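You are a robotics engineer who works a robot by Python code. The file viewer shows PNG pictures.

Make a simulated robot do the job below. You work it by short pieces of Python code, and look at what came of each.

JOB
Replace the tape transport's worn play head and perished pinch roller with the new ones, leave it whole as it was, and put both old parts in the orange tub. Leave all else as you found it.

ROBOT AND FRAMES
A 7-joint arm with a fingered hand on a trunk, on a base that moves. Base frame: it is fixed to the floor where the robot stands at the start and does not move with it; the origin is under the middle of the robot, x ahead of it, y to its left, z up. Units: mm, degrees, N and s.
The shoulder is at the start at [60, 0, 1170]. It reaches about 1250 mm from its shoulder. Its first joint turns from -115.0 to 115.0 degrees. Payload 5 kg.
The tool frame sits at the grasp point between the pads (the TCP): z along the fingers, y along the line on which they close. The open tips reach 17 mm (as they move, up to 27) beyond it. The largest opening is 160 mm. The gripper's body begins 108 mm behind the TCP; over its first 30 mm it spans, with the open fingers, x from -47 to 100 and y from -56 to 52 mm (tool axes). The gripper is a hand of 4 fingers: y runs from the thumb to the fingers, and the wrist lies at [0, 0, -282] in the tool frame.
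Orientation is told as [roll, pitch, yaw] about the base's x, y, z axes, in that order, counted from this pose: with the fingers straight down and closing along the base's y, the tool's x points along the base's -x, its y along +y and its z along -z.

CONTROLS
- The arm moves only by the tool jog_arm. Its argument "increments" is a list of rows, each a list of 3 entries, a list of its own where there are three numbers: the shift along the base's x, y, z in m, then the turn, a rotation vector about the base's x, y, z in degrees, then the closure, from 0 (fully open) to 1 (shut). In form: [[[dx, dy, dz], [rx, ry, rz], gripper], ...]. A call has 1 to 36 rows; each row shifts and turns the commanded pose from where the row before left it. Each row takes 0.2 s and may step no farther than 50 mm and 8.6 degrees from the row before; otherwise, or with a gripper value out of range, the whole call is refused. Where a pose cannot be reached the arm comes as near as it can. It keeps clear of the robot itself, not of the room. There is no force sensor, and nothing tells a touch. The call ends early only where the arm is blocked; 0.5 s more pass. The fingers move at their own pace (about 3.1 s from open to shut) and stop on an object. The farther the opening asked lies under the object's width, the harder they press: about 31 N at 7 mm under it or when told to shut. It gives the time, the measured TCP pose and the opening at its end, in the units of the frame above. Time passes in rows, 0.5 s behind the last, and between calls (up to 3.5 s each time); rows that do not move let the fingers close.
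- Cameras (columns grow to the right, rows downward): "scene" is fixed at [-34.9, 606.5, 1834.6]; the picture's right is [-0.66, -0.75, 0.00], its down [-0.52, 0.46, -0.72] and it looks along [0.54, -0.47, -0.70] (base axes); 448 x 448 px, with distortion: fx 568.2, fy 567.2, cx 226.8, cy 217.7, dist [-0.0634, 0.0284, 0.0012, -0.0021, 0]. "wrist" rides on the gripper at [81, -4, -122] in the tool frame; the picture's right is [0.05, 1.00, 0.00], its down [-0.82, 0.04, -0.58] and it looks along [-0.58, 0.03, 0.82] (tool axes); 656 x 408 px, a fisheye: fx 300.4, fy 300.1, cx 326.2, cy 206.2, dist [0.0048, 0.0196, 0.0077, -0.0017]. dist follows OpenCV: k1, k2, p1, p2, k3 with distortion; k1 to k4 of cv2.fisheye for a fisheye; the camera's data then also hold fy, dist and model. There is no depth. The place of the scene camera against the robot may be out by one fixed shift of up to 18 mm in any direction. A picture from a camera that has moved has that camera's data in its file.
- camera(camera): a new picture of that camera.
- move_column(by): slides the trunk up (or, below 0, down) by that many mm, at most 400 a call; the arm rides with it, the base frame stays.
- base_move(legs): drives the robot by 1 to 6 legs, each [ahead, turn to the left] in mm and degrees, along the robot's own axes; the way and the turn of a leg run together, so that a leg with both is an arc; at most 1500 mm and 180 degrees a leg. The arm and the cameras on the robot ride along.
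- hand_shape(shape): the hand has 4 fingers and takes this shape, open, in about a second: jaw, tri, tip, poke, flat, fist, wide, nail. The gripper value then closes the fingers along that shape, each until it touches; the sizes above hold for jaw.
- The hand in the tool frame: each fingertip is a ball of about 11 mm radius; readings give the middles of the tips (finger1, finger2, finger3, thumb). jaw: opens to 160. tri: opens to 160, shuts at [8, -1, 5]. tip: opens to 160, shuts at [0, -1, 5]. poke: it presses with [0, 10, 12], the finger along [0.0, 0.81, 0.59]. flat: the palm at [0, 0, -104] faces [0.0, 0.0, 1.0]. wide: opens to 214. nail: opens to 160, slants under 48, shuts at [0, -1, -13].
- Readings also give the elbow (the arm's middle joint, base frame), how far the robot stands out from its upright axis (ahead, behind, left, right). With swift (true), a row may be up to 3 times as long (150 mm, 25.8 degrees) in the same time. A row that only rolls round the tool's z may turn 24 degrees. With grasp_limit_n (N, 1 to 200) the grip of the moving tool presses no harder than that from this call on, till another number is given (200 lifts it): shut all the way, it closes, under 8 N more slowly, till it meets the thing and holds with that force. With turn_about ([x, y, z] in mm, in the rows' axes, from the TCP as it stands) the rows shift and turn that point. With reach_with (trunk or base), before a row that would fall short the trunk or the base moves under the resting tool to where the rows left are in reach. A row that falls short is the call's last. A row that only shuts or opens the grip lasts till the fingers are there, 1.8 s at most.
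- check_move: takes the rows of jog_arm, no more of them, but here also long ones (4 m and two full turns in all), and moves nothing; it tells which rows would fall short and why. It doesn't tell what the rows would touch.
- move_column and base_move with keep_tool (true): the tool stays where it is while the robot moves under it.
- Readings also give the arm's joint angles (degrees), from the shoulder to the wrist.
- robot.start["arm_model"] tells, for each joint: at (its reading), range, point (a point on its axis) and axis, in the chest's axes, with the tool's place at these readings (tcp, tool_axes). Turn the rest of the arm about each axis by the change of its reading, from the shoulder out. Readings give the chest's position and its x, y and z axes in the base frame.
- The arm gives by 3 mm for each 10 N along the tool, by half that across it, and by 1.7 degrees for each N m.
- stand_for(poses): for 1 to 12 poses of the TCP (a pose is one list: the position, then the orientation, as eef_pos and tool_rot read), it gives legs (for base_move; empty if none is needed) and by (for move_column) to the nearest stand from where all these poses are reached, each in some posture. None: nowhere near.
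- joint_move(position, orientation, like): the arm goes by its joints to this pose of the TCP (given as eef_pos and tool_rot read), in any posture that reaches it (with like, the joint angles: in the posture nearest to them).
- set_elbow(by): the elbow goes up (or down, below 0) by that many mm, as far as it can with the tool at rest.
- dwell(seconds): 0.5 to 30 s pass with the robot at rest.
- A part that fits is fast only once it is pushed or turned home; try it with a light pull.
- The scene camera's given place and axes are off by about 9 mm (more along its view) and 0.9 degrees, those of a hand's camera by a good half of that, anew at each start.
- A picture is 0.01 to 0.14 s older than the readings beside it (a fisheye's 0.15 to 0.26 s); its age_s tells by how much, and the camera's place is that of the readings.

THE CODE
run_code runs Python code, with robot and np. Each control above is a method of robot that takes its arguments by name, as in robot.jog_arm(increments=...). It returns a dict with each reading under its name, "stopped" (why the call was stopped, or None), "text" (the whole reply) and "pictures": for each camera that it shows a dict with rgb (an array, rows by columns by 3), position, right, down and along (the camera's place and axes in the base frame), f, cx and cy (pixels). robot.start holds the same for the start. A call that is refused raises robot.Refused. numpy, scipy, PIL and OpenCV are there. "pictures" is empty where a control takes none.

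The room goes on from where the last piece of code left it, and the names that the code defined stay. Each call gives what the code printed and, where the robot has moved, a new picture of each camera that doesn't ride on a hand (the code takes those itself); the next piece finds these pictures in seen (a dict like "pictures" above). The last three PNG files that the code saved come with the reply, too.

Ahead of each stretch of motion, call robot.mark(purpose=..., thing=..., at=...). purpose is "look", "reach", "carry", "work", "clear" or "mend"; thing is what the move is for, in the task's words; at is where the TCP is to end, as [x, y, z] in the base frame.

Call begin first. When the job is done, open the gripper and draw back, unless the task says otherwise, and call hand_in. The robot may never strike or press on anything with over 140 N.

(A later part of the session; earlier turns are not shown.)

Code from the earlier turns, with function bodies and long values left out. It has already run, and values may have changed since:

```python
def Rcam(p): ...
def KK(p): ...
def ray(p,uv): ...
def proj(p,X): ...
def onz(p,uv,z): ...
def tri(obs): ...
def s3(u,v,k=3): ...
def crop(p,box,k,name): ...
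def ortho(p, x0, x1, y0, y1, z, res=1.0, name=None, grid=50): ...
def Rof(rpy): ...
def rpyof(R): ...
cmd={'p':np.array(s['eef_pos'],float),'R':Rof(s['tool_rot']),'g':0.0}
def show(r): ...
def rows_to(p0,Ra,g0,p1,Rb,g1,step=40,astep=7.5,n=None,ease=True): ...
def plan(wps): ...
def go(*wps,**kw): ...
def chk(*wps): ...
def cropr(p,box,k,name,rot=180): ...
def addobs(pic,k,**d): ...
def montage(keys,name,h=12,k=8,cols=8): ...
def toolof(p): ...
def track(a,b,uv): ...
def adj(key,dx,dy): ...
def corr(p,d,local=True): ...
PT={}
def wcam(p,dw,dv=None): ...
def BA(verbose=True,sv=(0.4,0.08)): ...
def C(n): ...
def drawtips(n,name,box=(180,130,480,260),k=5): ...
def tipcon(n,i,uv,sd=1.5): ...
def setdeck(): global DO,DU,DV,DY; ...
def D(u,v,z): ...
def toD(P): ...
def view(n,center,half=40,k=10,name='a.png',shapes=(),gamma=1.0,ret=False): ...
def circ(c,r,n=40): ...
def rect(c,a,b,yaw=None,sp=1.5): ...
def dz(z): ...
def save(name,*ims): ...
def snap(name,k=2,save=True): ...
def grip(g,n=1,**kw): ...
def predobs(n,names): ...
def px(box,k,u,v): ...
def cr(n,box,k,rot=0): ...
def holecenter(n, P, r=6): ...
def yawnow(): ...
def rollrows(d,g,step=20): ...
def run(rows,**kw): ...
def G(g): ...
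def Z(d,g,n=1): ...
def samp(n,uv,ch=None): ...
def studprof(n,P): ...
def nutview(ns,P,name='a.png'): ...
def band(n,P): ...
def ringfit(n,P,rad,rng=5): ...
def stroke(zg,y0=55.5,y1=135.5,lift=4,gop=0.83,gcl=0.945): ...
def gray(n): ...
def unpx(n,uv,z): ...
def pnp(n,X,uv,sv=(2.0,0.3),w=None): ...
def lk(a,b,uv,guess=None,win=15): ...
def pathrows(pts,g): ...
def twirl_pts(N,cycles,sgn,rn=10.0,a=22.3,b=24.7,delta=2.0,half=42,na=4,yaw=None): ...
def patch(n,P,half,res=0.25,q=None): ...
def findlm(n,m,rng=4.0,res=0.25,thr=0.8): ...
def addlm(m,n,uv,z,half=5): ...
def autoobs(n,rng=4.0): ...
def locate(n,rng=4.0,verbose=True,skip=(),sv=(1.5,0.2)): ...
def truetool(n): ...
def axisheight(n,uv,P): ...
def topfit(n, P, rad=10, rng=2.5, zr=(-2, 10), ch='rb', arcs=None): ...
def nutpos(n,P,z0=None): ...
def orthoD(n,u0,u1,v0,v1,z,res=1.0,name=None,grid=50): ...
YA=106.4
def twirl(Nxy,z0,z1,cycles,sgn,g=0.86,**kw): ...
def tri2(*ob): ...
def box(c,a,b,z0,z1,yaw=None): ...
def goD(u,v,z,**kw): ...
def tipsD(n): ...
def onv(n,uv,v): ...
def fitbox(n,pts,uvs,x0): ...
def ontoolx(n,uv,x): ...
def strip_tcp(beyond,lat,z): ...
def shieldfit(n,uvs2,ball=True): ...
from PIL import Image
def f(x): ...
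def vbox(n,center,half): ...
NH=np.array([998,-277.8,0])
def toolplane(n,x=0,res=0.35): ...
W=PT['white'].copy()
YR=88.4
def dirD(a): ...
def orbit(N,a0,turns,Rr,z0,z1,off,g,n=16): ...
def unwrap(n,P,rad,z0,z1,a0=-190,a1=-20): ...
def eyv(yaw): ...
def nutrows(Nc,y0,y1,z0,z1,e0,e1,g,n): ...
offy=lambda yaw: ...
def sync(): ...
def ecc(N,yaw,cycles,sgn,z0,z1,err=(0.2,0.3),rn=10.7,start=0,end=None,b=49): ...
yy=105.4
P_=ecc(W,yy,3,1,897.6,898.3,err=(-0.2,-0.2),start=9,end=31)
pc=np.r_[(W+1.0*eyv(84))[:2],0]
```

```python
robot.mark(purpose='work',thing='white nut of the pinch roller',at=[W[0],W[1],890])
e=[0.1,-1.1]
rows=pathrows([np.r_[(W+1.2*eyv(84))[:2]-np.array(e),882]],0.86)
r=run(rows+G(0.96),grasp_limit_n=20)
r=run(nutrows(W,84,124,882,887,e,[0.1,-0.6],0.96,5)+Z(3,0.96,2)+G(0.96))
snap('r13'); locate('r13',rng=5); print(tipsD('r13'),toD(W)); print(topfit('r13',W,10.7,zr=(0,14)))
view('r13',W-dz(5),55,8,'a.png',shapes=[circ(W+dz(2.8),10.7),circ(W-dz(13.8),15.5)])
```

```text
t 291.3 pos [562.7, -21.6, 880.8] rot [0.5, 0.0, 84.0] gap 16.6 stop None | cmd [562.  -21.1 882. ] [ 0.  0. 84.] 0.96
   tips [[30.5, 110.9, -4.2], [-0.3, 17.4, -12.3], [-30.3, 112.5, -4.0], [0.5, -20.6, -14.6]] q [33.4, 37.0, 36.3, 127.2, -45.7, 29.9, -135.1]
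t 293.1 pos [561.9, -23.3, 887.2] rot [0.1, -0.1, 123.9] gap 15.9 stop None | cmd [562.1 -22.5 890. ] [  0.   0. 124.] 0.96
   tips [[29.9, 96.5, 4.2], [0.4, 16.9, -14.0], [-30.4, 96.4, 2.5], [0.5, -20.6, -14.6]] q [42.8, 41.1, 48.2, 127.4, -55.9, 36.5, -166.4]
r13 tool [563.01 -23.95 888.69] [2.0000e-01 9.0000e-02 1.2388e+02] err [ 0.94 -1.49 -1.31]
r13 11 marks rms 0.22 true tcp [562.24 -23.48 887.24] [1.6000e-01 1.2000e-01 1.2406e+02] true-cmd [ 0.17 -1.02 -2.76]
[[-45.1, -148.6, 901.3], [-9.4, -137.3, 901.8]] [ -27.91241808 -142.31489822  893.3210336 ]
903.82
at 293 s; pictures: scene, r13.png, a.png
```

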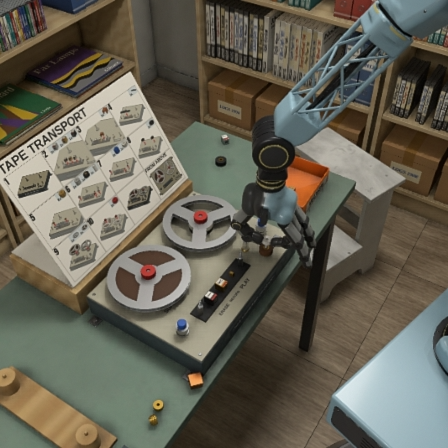

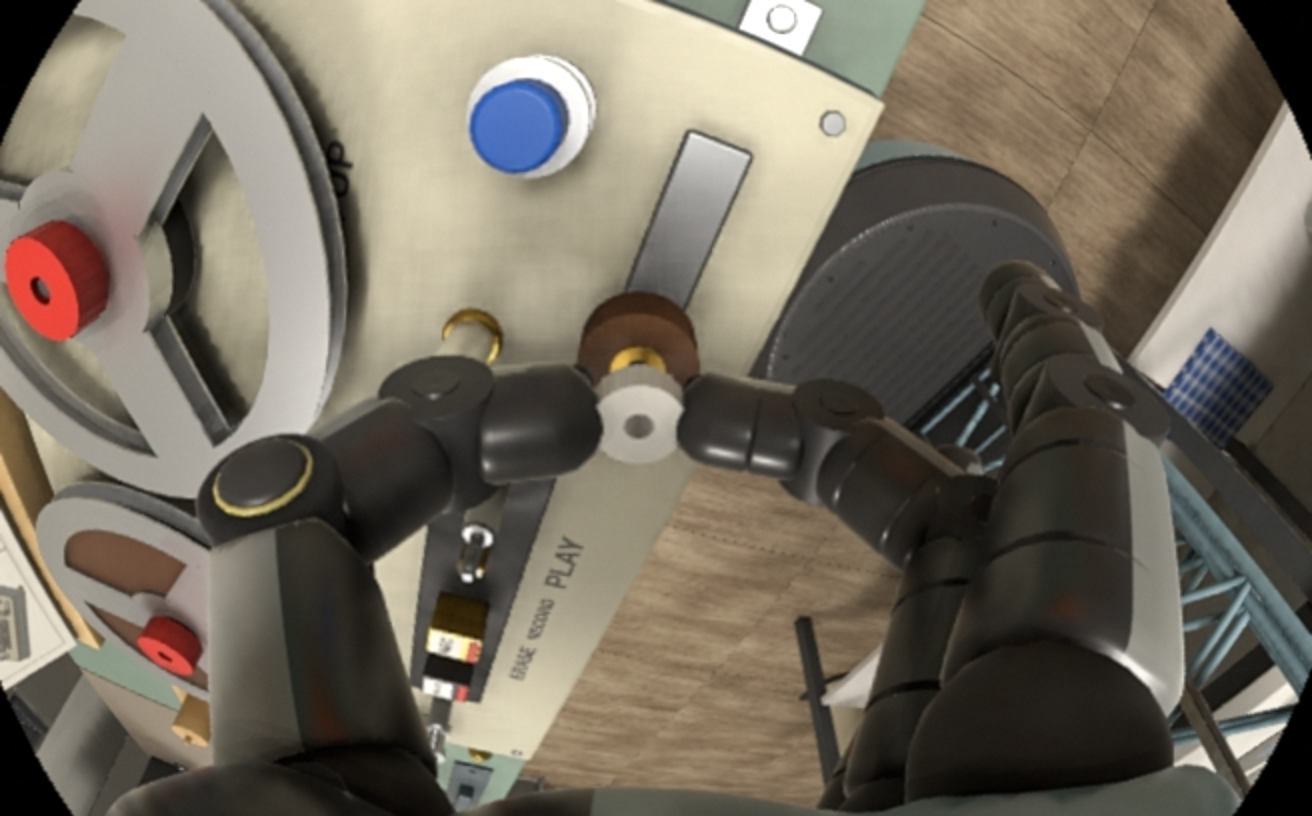

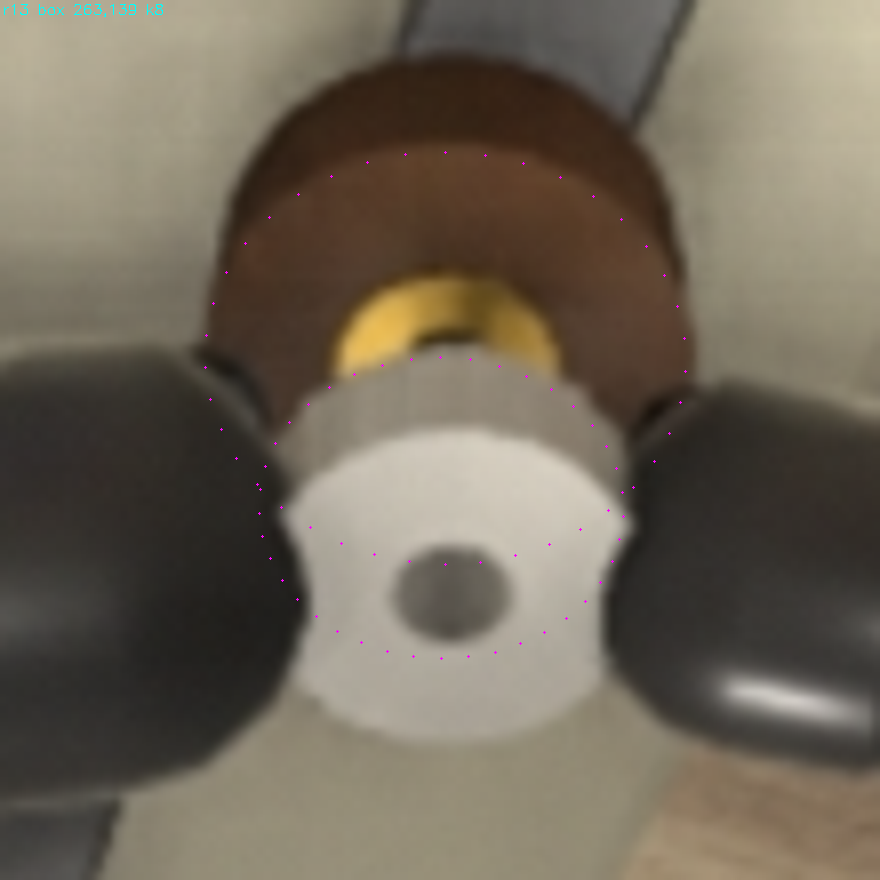

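```python
WS=(-45,-292)
robot.mark(purpose='carry',thing='white nut of the pinch roller',at=D(*WS,800).tolist())
r=go(dict(p=cmd['p']+dz(22),n=4,ease=False),goD(-45,-262,905,rot=[0,0,110],n=5,ease=False),goD(*WS,860,rot=[0,0,YA],n=3,ease=False),goD(*WS,815,n=4),goD(*WS,800,n=4))
run(G(0.96))
snap('r14')
```

```text
t 297.8 pos [588.0, -171.8, 798.2] rot [0.1, 0.1, 106.1] gap 15.8 stop None | cmd [ 588.9 -170.8  800. ] [  0.    0.  106.4] 0.96
   tips [[30.9, 95.0, 4.0], [0.4, 16.9, -14.0], [-30.4, 95.3, 4.2], [0.5, -20.6, -14.6]] q [52.5, 53.5, 42.3, 118.9, -67.0, 36.3, -157.7]
t 298.1 pos [588.0, -171.8, 798.3] rot [0.0, 0.2, 106.1] gap 15.8 stop None | cmd [ 588.9 -170.8  800. ] [  0.    0.  106.4] 0.96
   tips [[30.9, 95.0, 4.0], [0.4, 16.9, -14.0], [-30.4, 95.3, 4.2], [0.5, -20.6, -14.6]] q [52.4, 53.5, 42.3, 118.9, -67.0, 36.2, -157.7]
r14 tool [ 589.75 -172.04  797.71] [-3.0000e-02  2.8000e-01  1.0603e+02] err [ 0.87 -1.24 -2.29]
at 298 s; pictures: scene, r14.png
```

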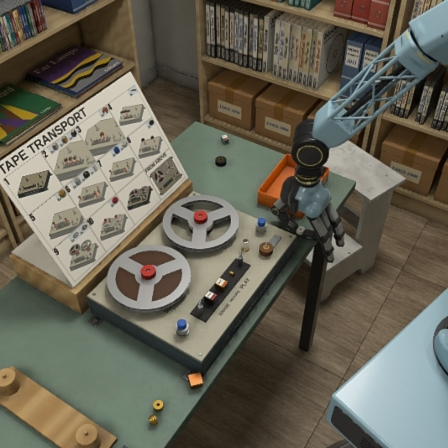

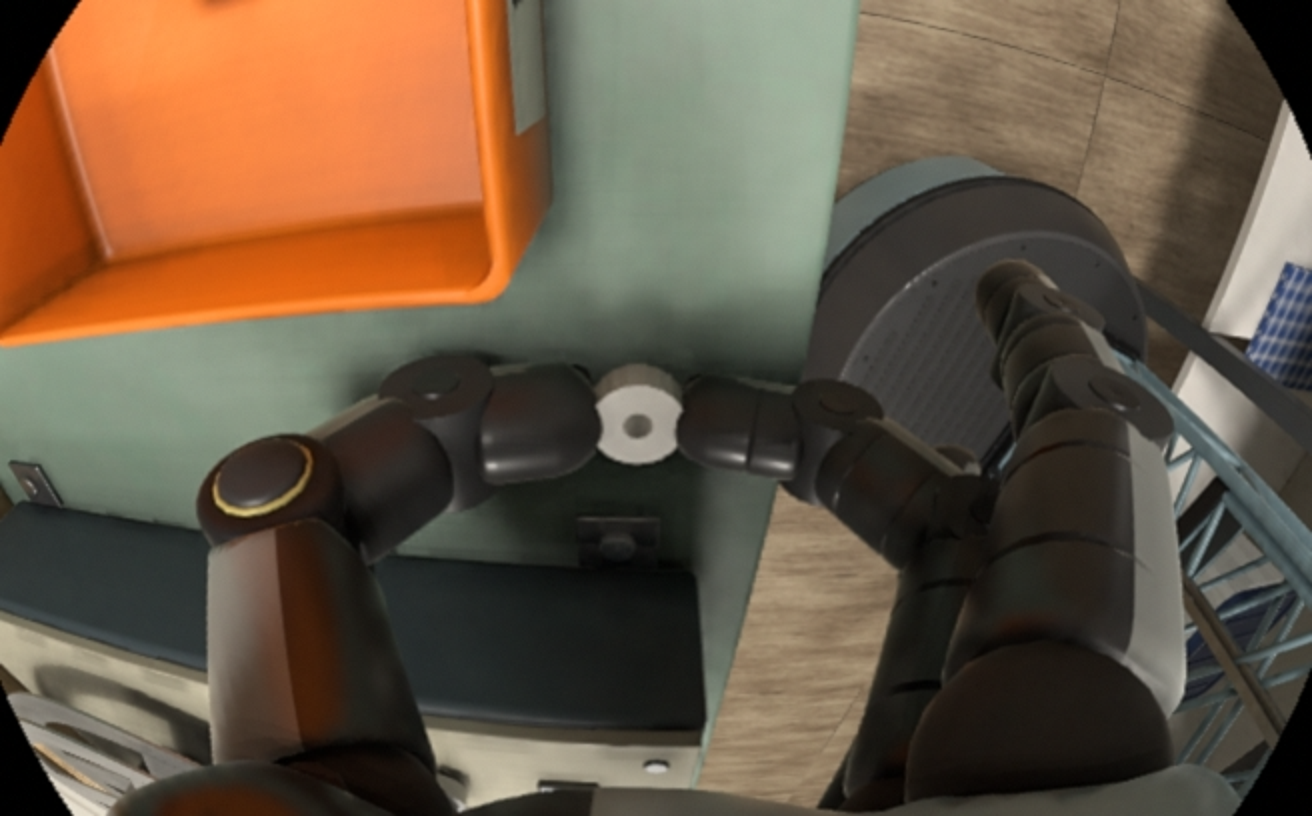

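```python
robot.mark(purpose='clear',thing='white nut of the pinch roller',at=D(*WS,830).tolist())
r=run(G(0.88)+G(0.735)+Z(20,0.735,4))
snap('r15',save=False)
robot.mark(purpose='reach',thing='perished pinch roller',at=[W[0],W[1],863])
pc=np.r_[(W+1.0*eyv(YR))[:2],0]
r=go(goD(-45,-285,905,n=3,ease=False),dict(p=pc+dz(908),rot=[0,0,YR],n=6),dict(p=pc+dz(888),n=3))
run(G(0.735))
snap('r16'); locate('r16',rng=5); print(tipsD('r16'),toD(W))
a=view('r16',W-dz(12),45,8,'a.png',shapes=[circ(W,2.2),circ(W-dz(13.8),15.5)],ret=True)
b=view('r15',D(*WS,810),45,8,shapes=[circ(D(*WS,814),10.7)],ret=True)
Image.fromarray(np.hstack([a,b])).save('a.png')
```

```text
t 301.5 pos [589.0, -170.6, 816.7] rot [0.0, 0.2, 106.2] gap 41.0 stop None | cmd [ 588.9 -170.8  820. ] [  0.    0.  106.4] 0.735
   tips [[29.8, 124.0, -15.0], [-0.9, 32.2, -11.2], [-30.1, 124.9, -14.2], [0.1, -34.3, -13.5]] q [53.6, 51.8, 44.0, 119.3, -64.8, 37.4, -159.4]
r15 tool [ 589.53 -171.47  817.42] [-3.0000e-02  2.7000e-01  1.0613e+02] err [ 0.65 -0.68 -2.58]
t 304.6 pos [563.8, -23.0, 886.6] rot [0.4, 0.1, 88.4] gap 40.9 stop None | cmd [562.2 -22.3 888. ] [ 0.   0.  88.4] 0.735
   tips [[29.8, 124.0, -15.0], [-0.9, 32.2, -11.2], [-30.1, 124.9, -14.2], [0.1, -34.3, -13.5]] q [41.8, 40.8, 46.9, 127.2, -54.5, 35.9, -132.3]
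t 304.9 pos [563.7, -23.1, 886.8] rot [0.4, 0.1, 88.4] gap 40.9 stop None | cmd [562.2 -22.3 888. ] [ 0.   0.  88.4] 0.735
   tips [[29.8, 124.0, -15.0], [-0.9, 32.2, -11.2], [-30.1, 124.9, -14.2], [0.1, -34.3, -13.5]] q [41.8, 40.7, 46.8, 127.2, -54.5, 35.9, -132.2]
r16 tool [562.22 -22.62 886.38] [ 0.38  0.11 88.42] err [-0.02 -0.32 -1.62]
r16 11 marks rms 0.19 true tcp [562.3  -23.07 886.53] [ 0.39  0.09 88.34] true-cmd [ 0.05 -0.76 -1.47]
[[-59.3, -132.0, 897.9], [3.7, -153.4, 899.8]] [ -27.91241808 -142.31489822  893.3210336 ]
at 305 s; pictures: scene, r16.png, a.png
```

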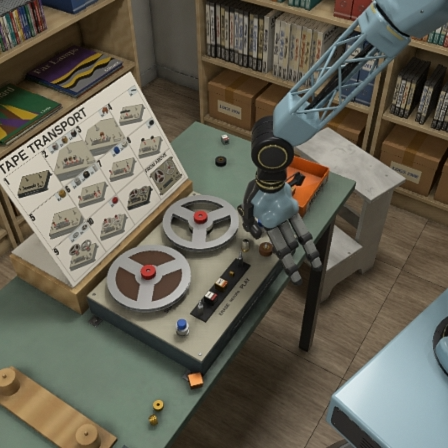

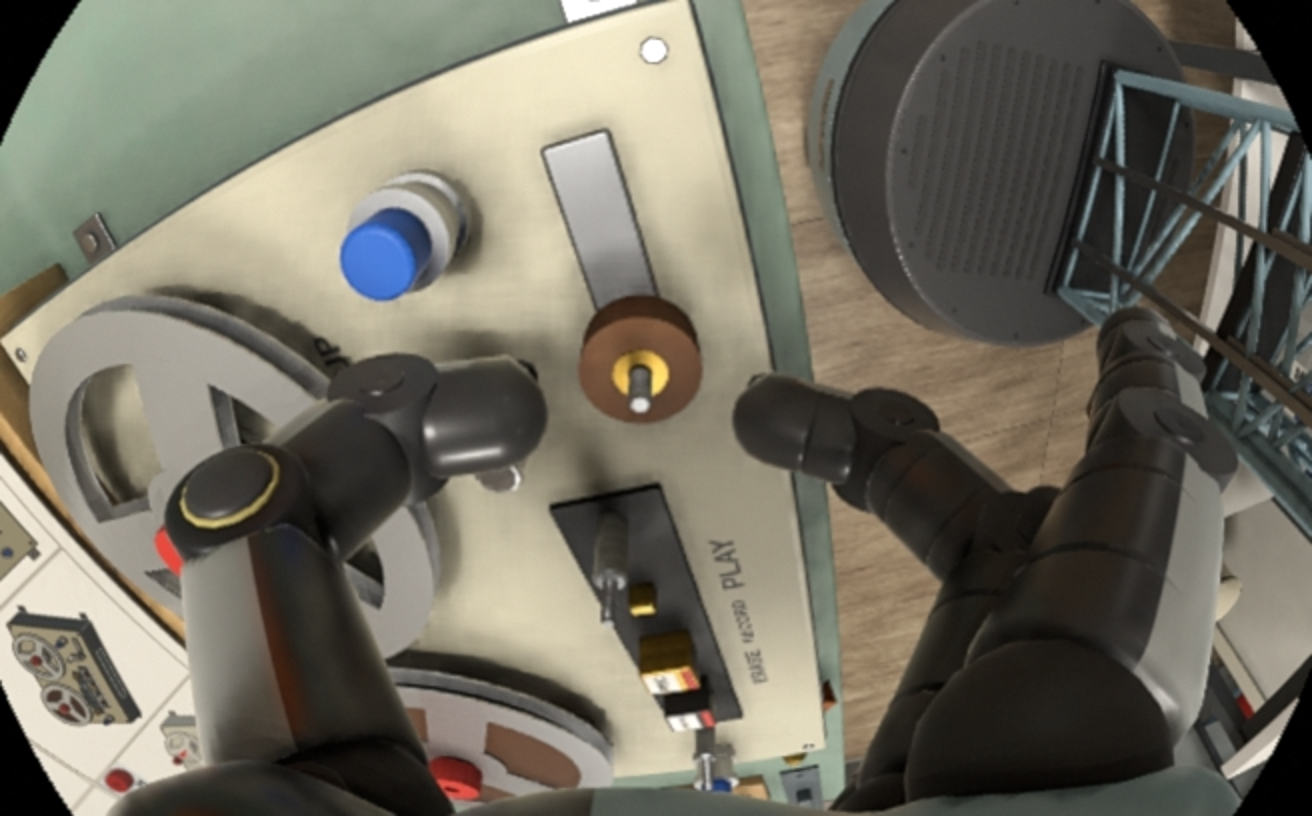

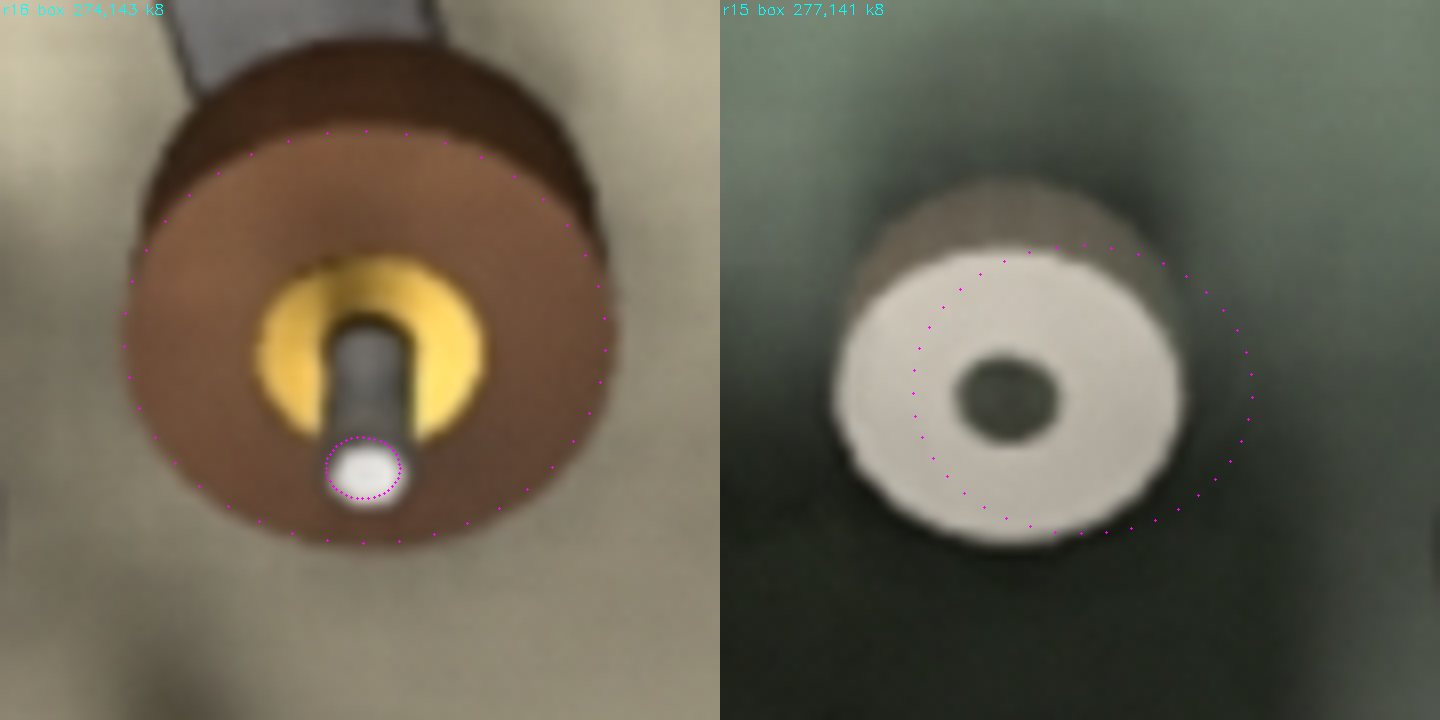

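```python
WN=unpx('r15',px(vbox('r15',D(*WS,810),45),8,1008-720,398),814); print('white nut at',toD(WN))
r=go(dict(p=pc+np.array([-0.2,0.8,863.6]),n=5))
r=run(G(0.82)+G(0.92),grasp_limit_n=20)
snap('r17',save=False); locate('r17',rng=5); print(tipsD('r17'),toD(W))
robot.mark(purpose='work',thing='perished pinch roller',at=[W[0],W[1],910])
r=run(Z(10,0.92,3)+Z(36,0.92,5)+G(0.92))
snap('r18'); locate('r18',rng=5); print(tipsD('r18'))
a=view('r17',W-dz(16),45,8,shapes=[circ(W,2.2),circ(W-dz(13.8),15.5)],ret=True)
b=view('r18',W-dz(5),45,8,shapes=[circ(W,2.2),circ(W-dz(27.8),8)],ret=True)
Image.fromarray(np.hstack([a,b])).save('a.png')
```

```text
white nut at [ -40.3523861  -291.56431719  814.        ]
t 306.4 pos [562.9, -23.5, 860.5] rot [0.5, 0.1, 88.4] gap 40.9 stop None | cmd [562.  -21.5 863.6] [ 0.   0.  88.4] 0.735
   tips [[29.8, 124.0, -15.0], [-0.9, 32.2, -11.2], [-30.1, 124.9, -14.2], [0.1, -34.3, -13.5]] q [39.6, 43.1, 44.0, 127.0, -58.2, 34.0, -129.2]
t 308.2 pos [562.8, -23.5, 860.7] rot [0.4, 0.2, 88.4] gap 26.4 stop None | cmd [562.  -21.5 863.6] [ 0.   0.  88.4] 0.92
   tips [[30.2, 105.7, -1.1], [-0.4, 23.1, -11.7], [-29.9, 105.6, -0.1], [0.1, -25.8, -14.6]] q [39.5, 43.0, 43.9, 127.1, -58.3, 33.9, -129.1]
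r17 tool [563.91 -23.16 860.71] [3.500e-01 8.000e-02 8.841e+01] err [ 1.87 -1.66 -2.89]
r17 9 marks rms 0.18 true tcp [562.27 -22.89 861.28] [ 0.29  0.23 88.36] true-cmd [ 0.22 -1.38 -2.32]
[[-50.8, -135.0, 873.1], [-4.4, -150.6, 875.7]] [ -27.91241808 -142.31489822  893.3210336 ]
t 310.2 pos [561.7, -21.6, 907.3] rot [0.4, 0.2, 88.4] gap 25.8 stop None | cmd [562.  -21.5 909.6] [ 0.   0.  88.4] 0.92
   tips [[30.0, 98.2, 3.1], [-0.4, 23.1, -11.7], [-30.4, 100.6, 2.4], [0.1, -25.8, -14.6]] q [43.6, 39.2, 49.5, 127.3, -52.1, 37.6, -134.0]
r18 tool [562.2  -22.76 907.16] [ 0.38  0.12 88.58] err [ 0.15 -1.25 -2.44]
r18 6 marks rms 0.10 true tcp [562.06 -22.42 903.84] [ 0.38  0.19 88.56] true-cmd [ 0.02 -0.91 -5.76]
[[-50.9, -134.6, 915.7], [-4.4, -150.0, 918.3]]
at 310 s; pictures: scene, r18.png, a.png
```

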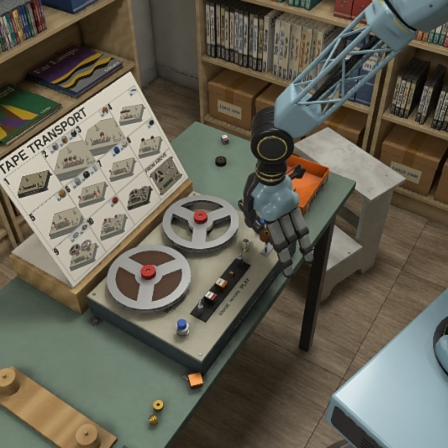

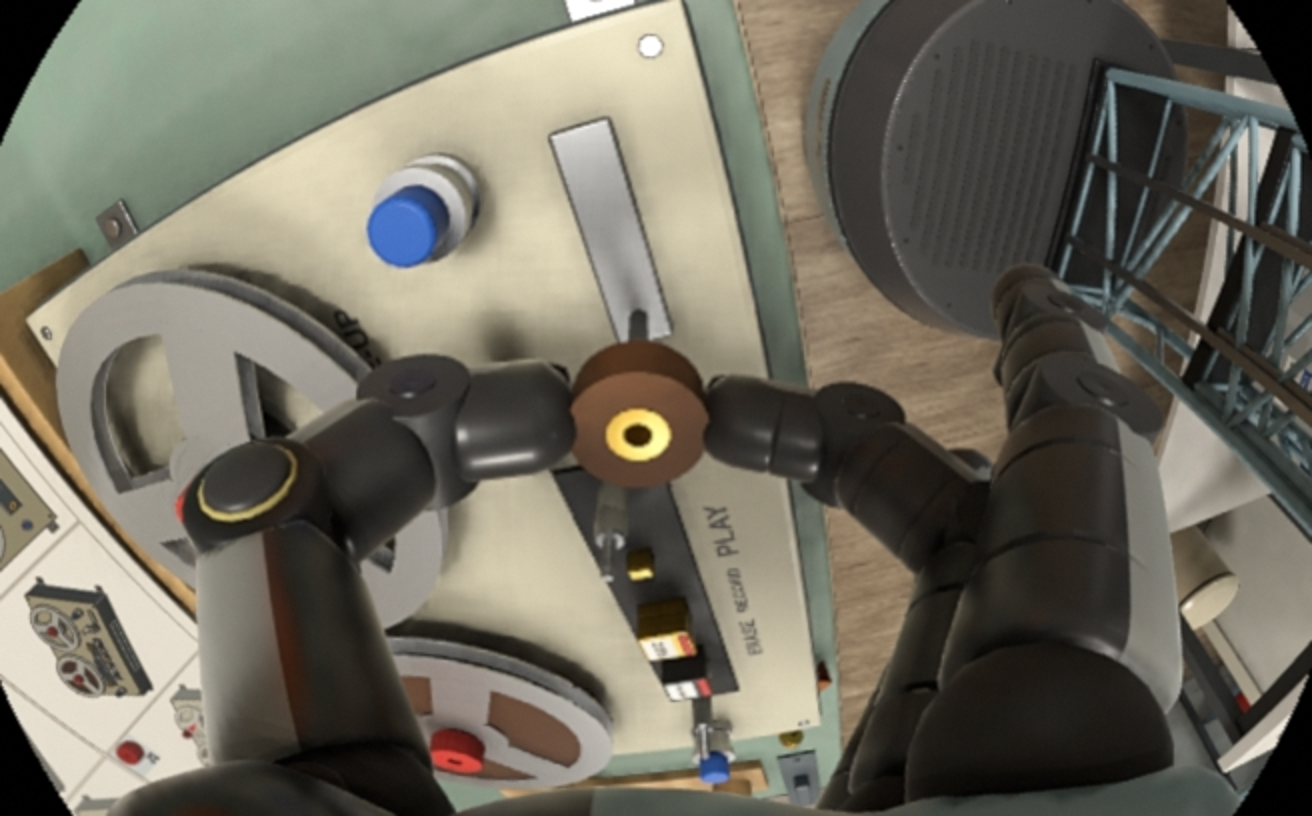

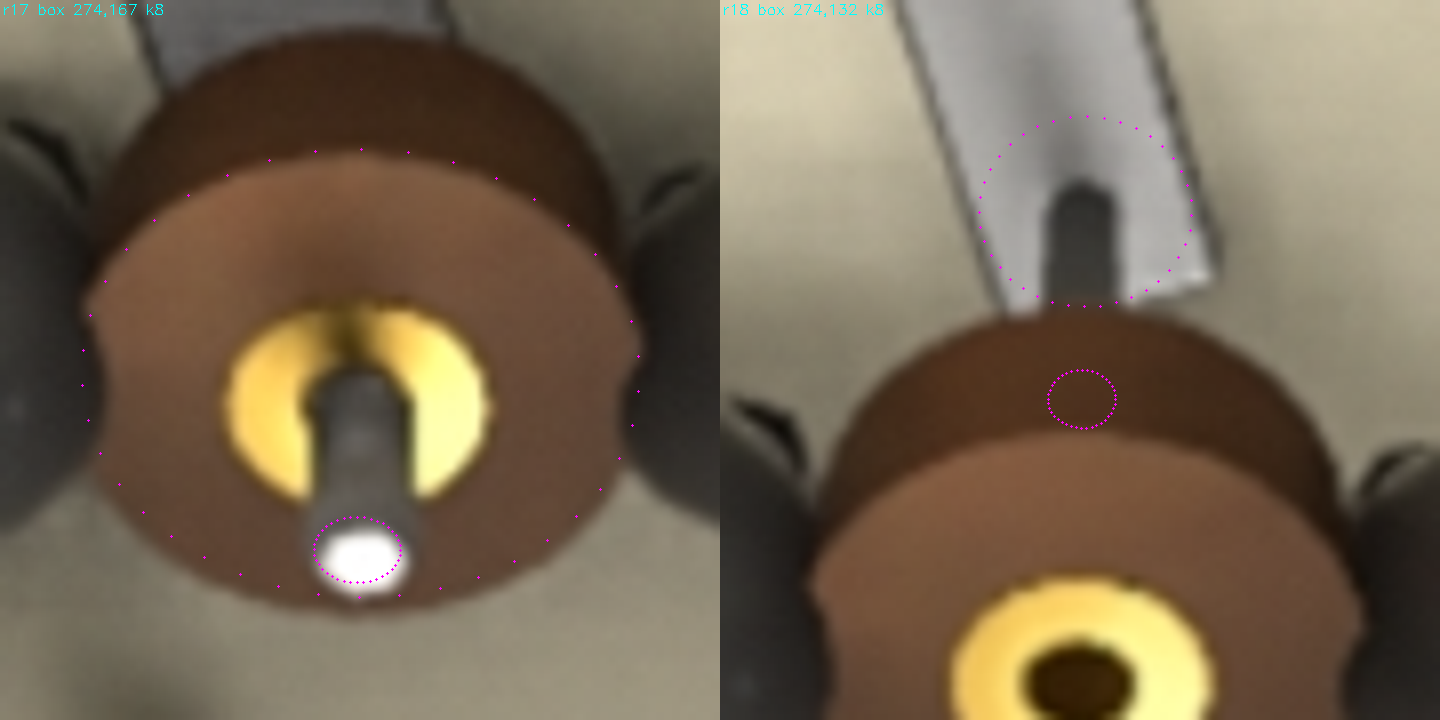

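```python
am=robot.start['arm_model']; print(am)
NR=PT['roller']*[1,1,0]
chk(goD(30,-260,935,rot=[6,0,55]),goD(76,-402,885,rot=[12,0,19.5]),goD(76,-402,828),goD(76,-402,885),dict(p=NR+dz(850),rot=[2,0,70]),dict(p=NR+dz(801)))
ps=[[*NH[:2],803,4,0,68],[*NR[:2],801,2,0,80],[*W[:2],863,2,0,88],[*D(0,-41,868),4,0,YA]]
print(robot.stand_for(poses=[list(map(float,p)) for p in ps])['text'])
ps+= [[*D(-61,189,808),0,0,155],[*D(-42,452,801),0,0,YA],[*D(0,0,894),0,0,YA],[*D(0,78,895),0,0,YA],[*D(-30,268,799),0,0,YA]]
print(robot.stand_for(poses=[list(map(float,p)) for p in ps])['text'])
```

```text
{'at': [54.38, 29.73, 21.11, 101.35, -13.24, 51.35, -117.49], 'range': [[-112.0, 112.0], [-18.0, 155.0], [-147.0, 147.0], [2.0, 147.0], [-164.0, 164.0], [-115.0, 115.0], [-172.0, 172.0]], 'point': [[59.9, 0.1, -99.9], [59.9, 0.1, 0.1], [103.2, -60.2, 130.1], [237.1, -220.5, 413.6], [358.0, -294.5, 354.4], [575.1, -407.5, 158.7], [575.1, -407.6, 88.7]], 'axis': [[0.0001, -0.0001, -1.0], [0.8129, 0.5824, 0.0], [0.2888, -0.403, 0.8684], [0.5762, 0.7976, 0.1786], [0.6928, -0.3607, -0.6245], [0.4616, 0.8871, -0.0003], [0.0, -0.0004, -1.0]], 'slides': [False, False, False, False, False, False, False], 'tcp': [575.1, -407.6, -123.0], 'tool_axes': [[-1.0, -0.0001, 0.0], [-0.0001, 1.0, -0.0004], [0.0, -0.0004, -1.0]]}
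26 every row is in reach
fingertips at the last pose, as now bent (base frame): [[828.0, -199.0, 799.0], [911.0, -197.0, 811.0], [848.0, -142.0, 799.0], [957.0, -214.0, 813.0]]
legs: [[0.0, -45.0], [318.2, 0.0], [0.0, 45.0]]
by: 100.0
legs: [[0.0, -26.6], [167.7, 0.0], [0.0, 26.6]]
by: 0.0
at 310 s; pictures: scene
```

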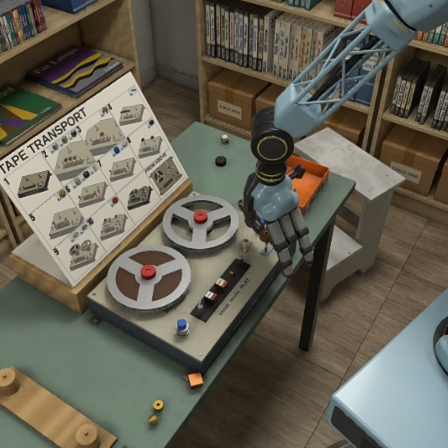

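```python
robot.mark(purpose='carry',thing='perished pinch roller',at=D(76,-402,828).tolist())
r=go(goD(10,-260,932,rot=[6,0,58],n=5,ease=False),goD(76,-402,880,rot=[12,0,19.5],n=7),goD(76,-402,827,n=5))
robot.mark(purpose='clear',thing='perished pinch roller',at=D(76,-402,890).tolist())
r=run(G(0.83)+G(0.735))
r=go(goD(76,-400,890,n=4,ease=False)); run(G(0.735))
snap('r19'); locate('r19')
```

```text
t 314.4 pos [736.0, -243.3, 825.7] rot [12.3, 0.0, 19.5] gap 25.8 stop None | cmd [ 735.9 -242.4  827. ] [12.   0.  19.5] 0.92
   tips [[30.0, 98.2, 3.1], [-0.4, 23.1, -11.7], [-30.4, 100.6, 2.4], [0.1, -25.8, -14.6]] q [46.4, 60.7, 36.5, 86.0, -28.9, 52.0, -113.0]
t 316.2 pos [736.0, -243.4, 825.8] rot [12.3, 0.0, 19.5] gap 41.3 stop None | cmd [ 735.9 -242.4  827. ] [12.   0.  19.5] 0.735
   tips [[29.8, 124.0, -14.1], [-0.2, 32.3, -11.2], [-30.7, 124.1, -13.6], [-0.3, -34.4, -14.2]] q [46.5, 60.7, 36.5, 86.0, -28.9, 52.0, -113.0]
t 317.7 pos [737.4, -240.4, 887.2] rot [12.3, 0.0, 19.5] gap 41.4 stop None | cmd [ 735.3 -240.5  890. ] [12.   0.  19.5] 0.735
   tips [[30.4, 124.8, -15.6], [-0.2, 32.3, -11.2], [-30.2, 122.5, -12.5], [-0.3, -34.4, -14.2]] q [47.5, 55.9, 38.5, 87.0, -26.6, 55.7, -113.2]
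t 317.9 pos [737.5, -240.6, 887.0] rot [12.3, 0.0, 19.5] gap 41.4 stop None | cmd [ 735.3 -240.5  890. ] [12.   0.  19.5] 0.735
   tips [[30.4, 124.8, -15.6], [-0.2, 32.3, -11.2], [-30.2, 122.5, -12.5], [-0.3, -34.4, -14.2]] q [47.5, 55.9, 38.5, 87.0, -26.6, 55.7, -113.2]
r19 tool [ 737.01 -240.48  888.76] [12.19 -0.12 19.64] err [ 1.66 -0.02 -1.24]
r19 3 marks rms 0.17 true tcp [ 736.26 -241.05  889.03] [12.11  0.12 19.53] true-cmd [ 0.92 -0.58 -0.97]
at 318 s; pictures: scene, r19.png
```

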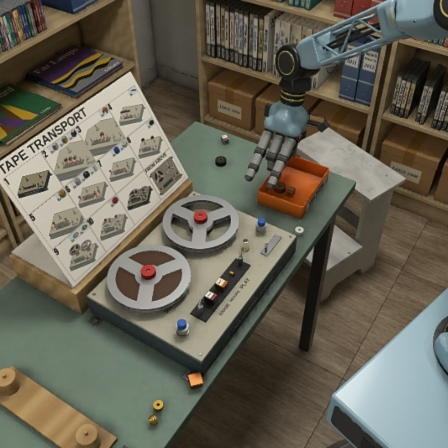

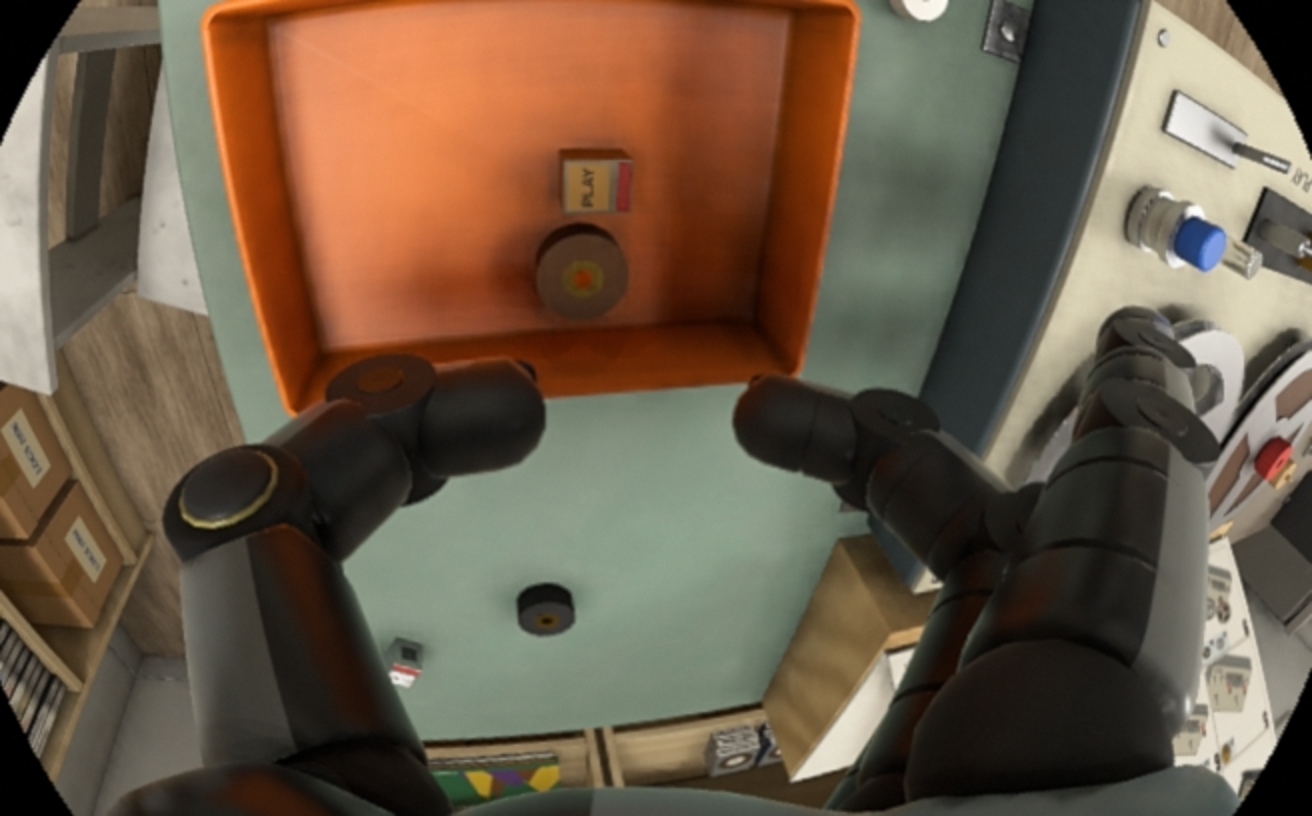

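```python
robot.mark(purpose='reach',thing='new pinch roller',at=[NR[0],NR[1],801])
r=robot.base_move(legs=[[75,0]]); print(r['text']); show(r)
p,R=sync(); cmd['p']=p; cmd['R']=Rof([12,0,19.5+0.0])
print(rpyof(R))
```

```text
t: 319.0
eef_pos: [811.0, -239.1, 889.4]
tool_rot: [12.2, -0.1, 19.5]
finger_gap: 41.4
shape: nail
fingertips: [[30.4, 124.8, -15.6], [-0.2, 32.3, -11.2], [-30.2, 122.5, -12.5], [-0.3, -34.4, -14.2]]
joint angles: [47.5, 55.9, 38.5, 86.9, -26.6, 55.8, -113.2]
elbow: [447.8, -298.2, 1425.0]
trunk travel left (down, up): [-526.0, 464.0]
robot x, y, heading: [74.2, 0.1, 0.3]
stands out: [810.0, 310.0, 350.0, 390.0]
chest position: [74.3, -1.1, 1170.6]
chest axes: [[1.0, 0.004, 0.0012], [-0.004, 1.0, 0.0001], [-0.0012, -0.0001, 1.0]]
t 319.0 pos [811.0, -239.1, 889.4] rot [12.2, -0.1, 19.5] gap 41.4 stop None | cmd [ 735.3 -240.5  890. ] [12.   0.  19.5] 0.735
   tips [[30.4, 124.8, -15.6], [-0.2, 32.3, -11.2], [-30.2, 122.5, -12.5], [-0.3, -34.4, -14.2]] q [47.5, 55.9, 38.5, 86.9, -26.6, 55.8, -113.2]
sync [ 812.3 -238.6  888.5] was [ 735.3 -240.5  890. ] [[0.1, -0.1, -0.0], [0.3, -0.0, -0.2], [-0.6, 0.1, 0.4], [0.2, 0.0, -0.1]]
[12.2 -0.1 19.5]
at 319 s; pictures: scene
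```

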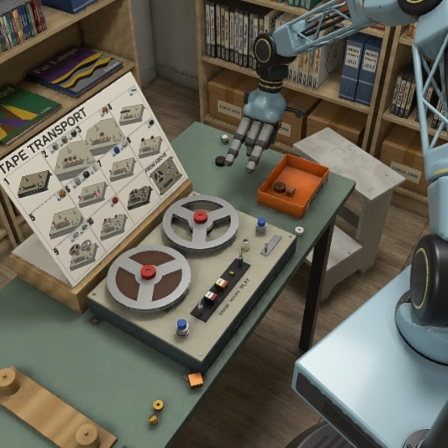

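```python
cmd['R']=Rof([12.2,0,19.5])
pc=np.r_[(NR+1.0*eyv(80))[:2],0]
r=go(dict(p=pc+dz(850),rot=[2,0,80],n=9),dict(p=pc+dz(824),n=3)); run(G(0.735))
snap('k1'); locate('k1',rng=5)
view('k1',NR+dz(812),45,10,'a.png',shapes=[circ(NR+dz(815),15.5),circ(NR+dz(815),3),circ(NR+dz(801),15.5)],gamma=0.6)
```

```text
t 322.3 pos [930.7, -204.1, 824.8] rot [1.8, -0.2, 80.3] gap 41.4 stop None | cmd [ 930.2 -203.4  824. ] [ 2.  0. 80.] 0.735
   tips [[30.4, 124.8, -15.6], [-0.2, 32.3, -11.2], [-30.2, 122.5, -12.5], [-0.3, -34.4, -14.2]] q [36.7, 68.3, 42.2, 71.1, -46.4, 59.5, -158.7]
t 322.6 pos [930.7, -204.0, 824.9] rot [1.8, -0.2, 80.3] gap 41.4 stop None | cmd [ 930.2 -203.4  824. ] [ 2.  0. 80.] 0.735
   tips [[30.4, 124.8, -15.6], [-0.2, 32.3, -11.2], [-30.2, 122.5, -12.5], [-0.3, -34.4, -14.2]] q [36.7, 68.2, 42.2, 71.1, -46.4, 59.5, -158.7]
k1 tool [ 930.45 -203.9   825.71] [ 1.75 -0.23 80.34] err [ 0.28 -0.53  1.71]
k1 too few marks []
at 323 s; pictures: scene, k1.png, a.png
```

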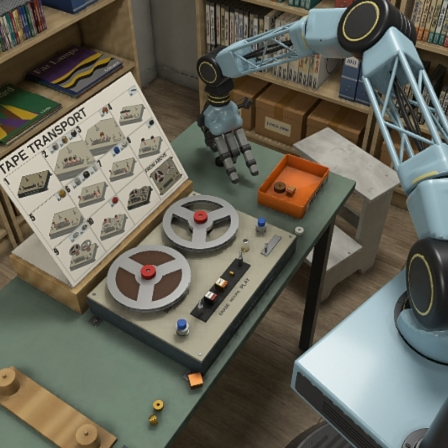

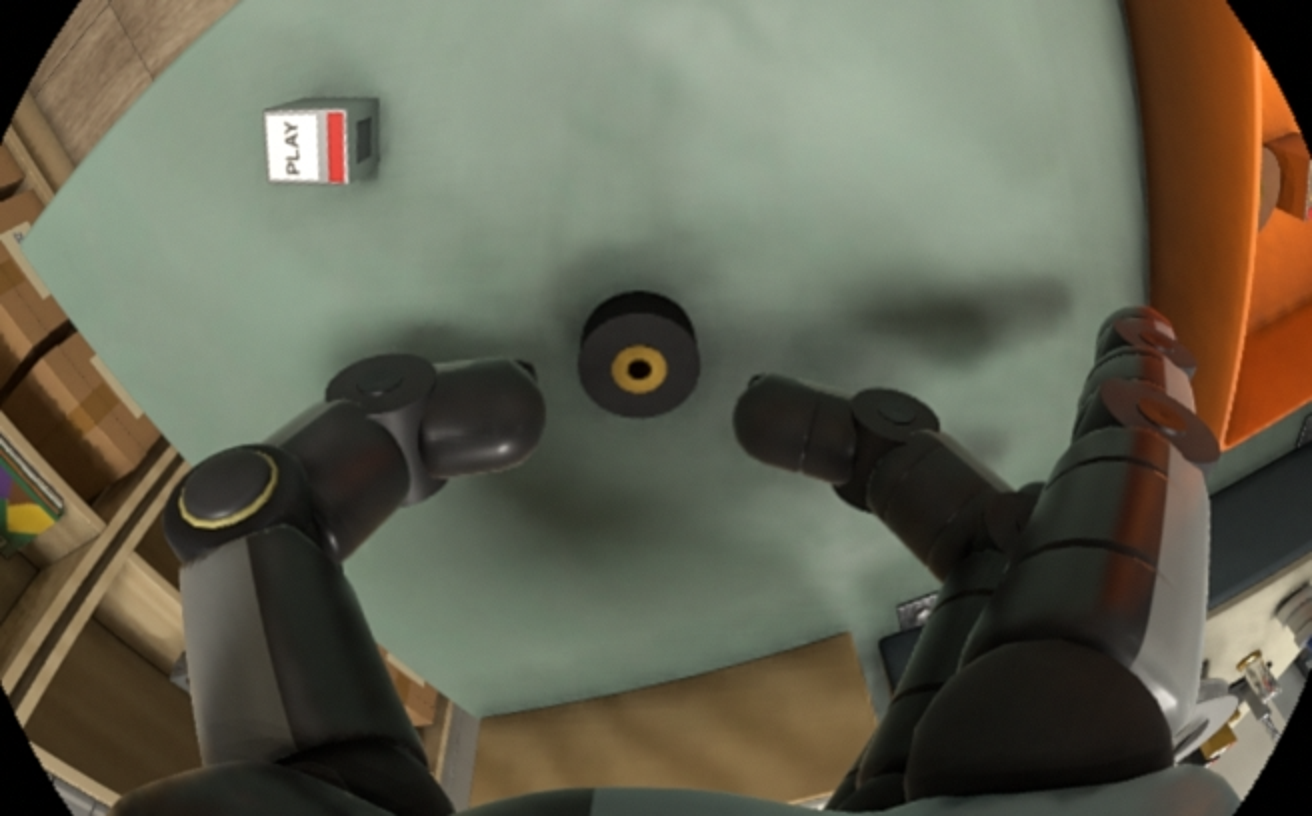

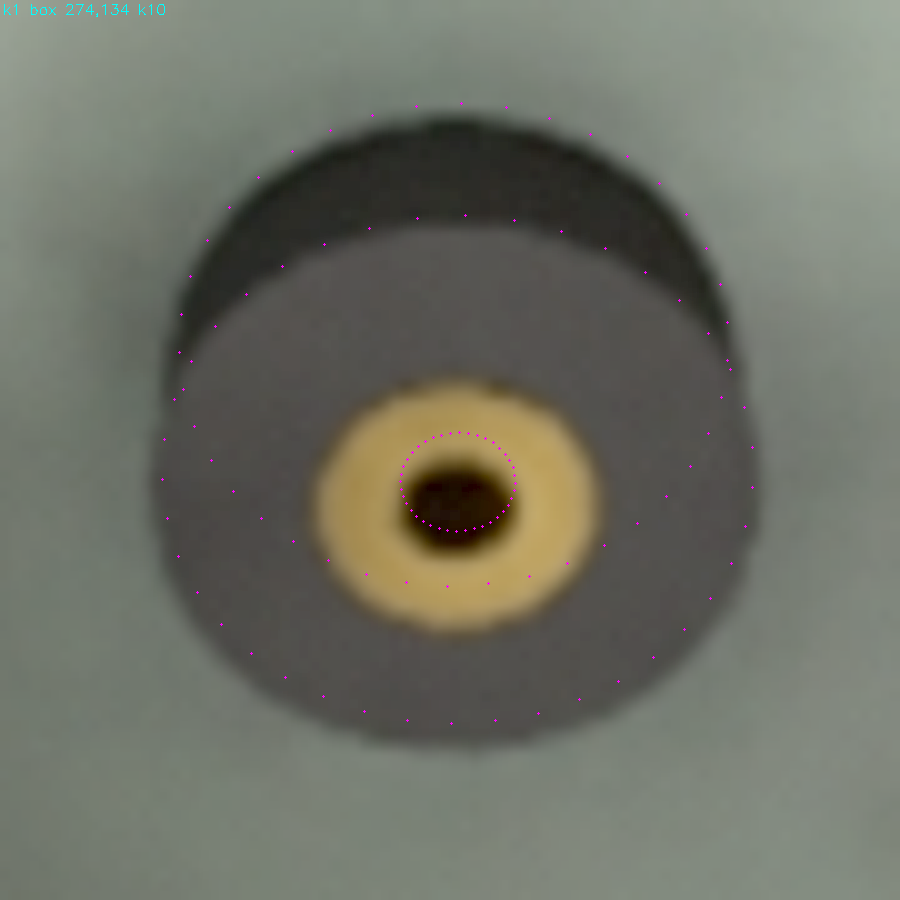

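```python
hc=[unpx('k1',s3(*u,2),821) for u in [(265,111),(346,109),(347,183),(268,181)]]
print(np.round(hc,1),np.mean(hc,0)); fr=(hc[1]+hc[2]-hc[0]-hc[3])/2; sd=(hc[2]+hc[3]-hc[0]-hc[1])/2
print(np.degrees(np.arctan2(fr[1],fr[0])),np.linalg.norm(fr),np.degrees(np.arctan2(sd[1],sd[0])),np.linalg.norm(sd))
ex=np.array([np.cos(np.radians(80)),np.sin(np.radians(80)),0])
r=go(dict(p=pc+0.4*ex+dz(799.2),n=5,g=0.76))
rows=[[[0,0,(-1)**i*0.00015],[0,0,0],0.93] for i in range(4)]
robot.mark(purpose='carry',thing='new pinch roller',at=[W[0],W[1],863])
r=run(rows+Z(24,0.93,3)+G(0.93),grasp_limit_n=18)
snap('k2')
view('k2',truetool('k2')[0]+dz(12),45,10,'a.png',gamma=0.6)
```

```text
[[1006.  -287.6  821. ]
 [ 985.6 -282.1  821. ]
 [ 990.4 -265.5  821. ]
 [1011.  -271.5  821. ]] [ 998.21894846 -276.68995521  821.        ]
164.245527098972 21.311738803152878 73.23554149265084 17.037050869353674
t 324.1 pos [931.6, -202.7, 800.1] rot [1.8, -0.2, 80.2] gap 39.5 stop None | cmd [ 930.2 -203.   799.2] [ 2.  0. 80.] 0.76
   tips [[30.4, 124.8, -15.6], [0.3, 30.6, -12.1], [-29.1, 122.0, -13.7], [0.3, -31.8, -14.8]] q [36.6, 70.2, 42.0, 70.5, -47.7, 58.5, -158.2]
t 326.5 pos [931.6, -201.6, 823.6] rot [1.8, -0.2, 80.3] gap 26.0 stop None | cmd [ 930.2 -203.   823.2] [ 2.  0. 80.] 0.93
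   tips [[30.1, 100.2, 3.3], [0.1, 21.4, -12.6], [-29.9, 108.7, -1.2], [0.1, -27.1, -13.7]] q [36.9, 68.4, 42.6, 71.2, -46.8, 59.6, -158.5]
k2 tool [ 931.45 -203.09  822.93] [ 1.76 -0.23 80.27] err [ 1.2  -0.11 -0.27]
at 327 s; pictures: scene, k2.png, a.png
```

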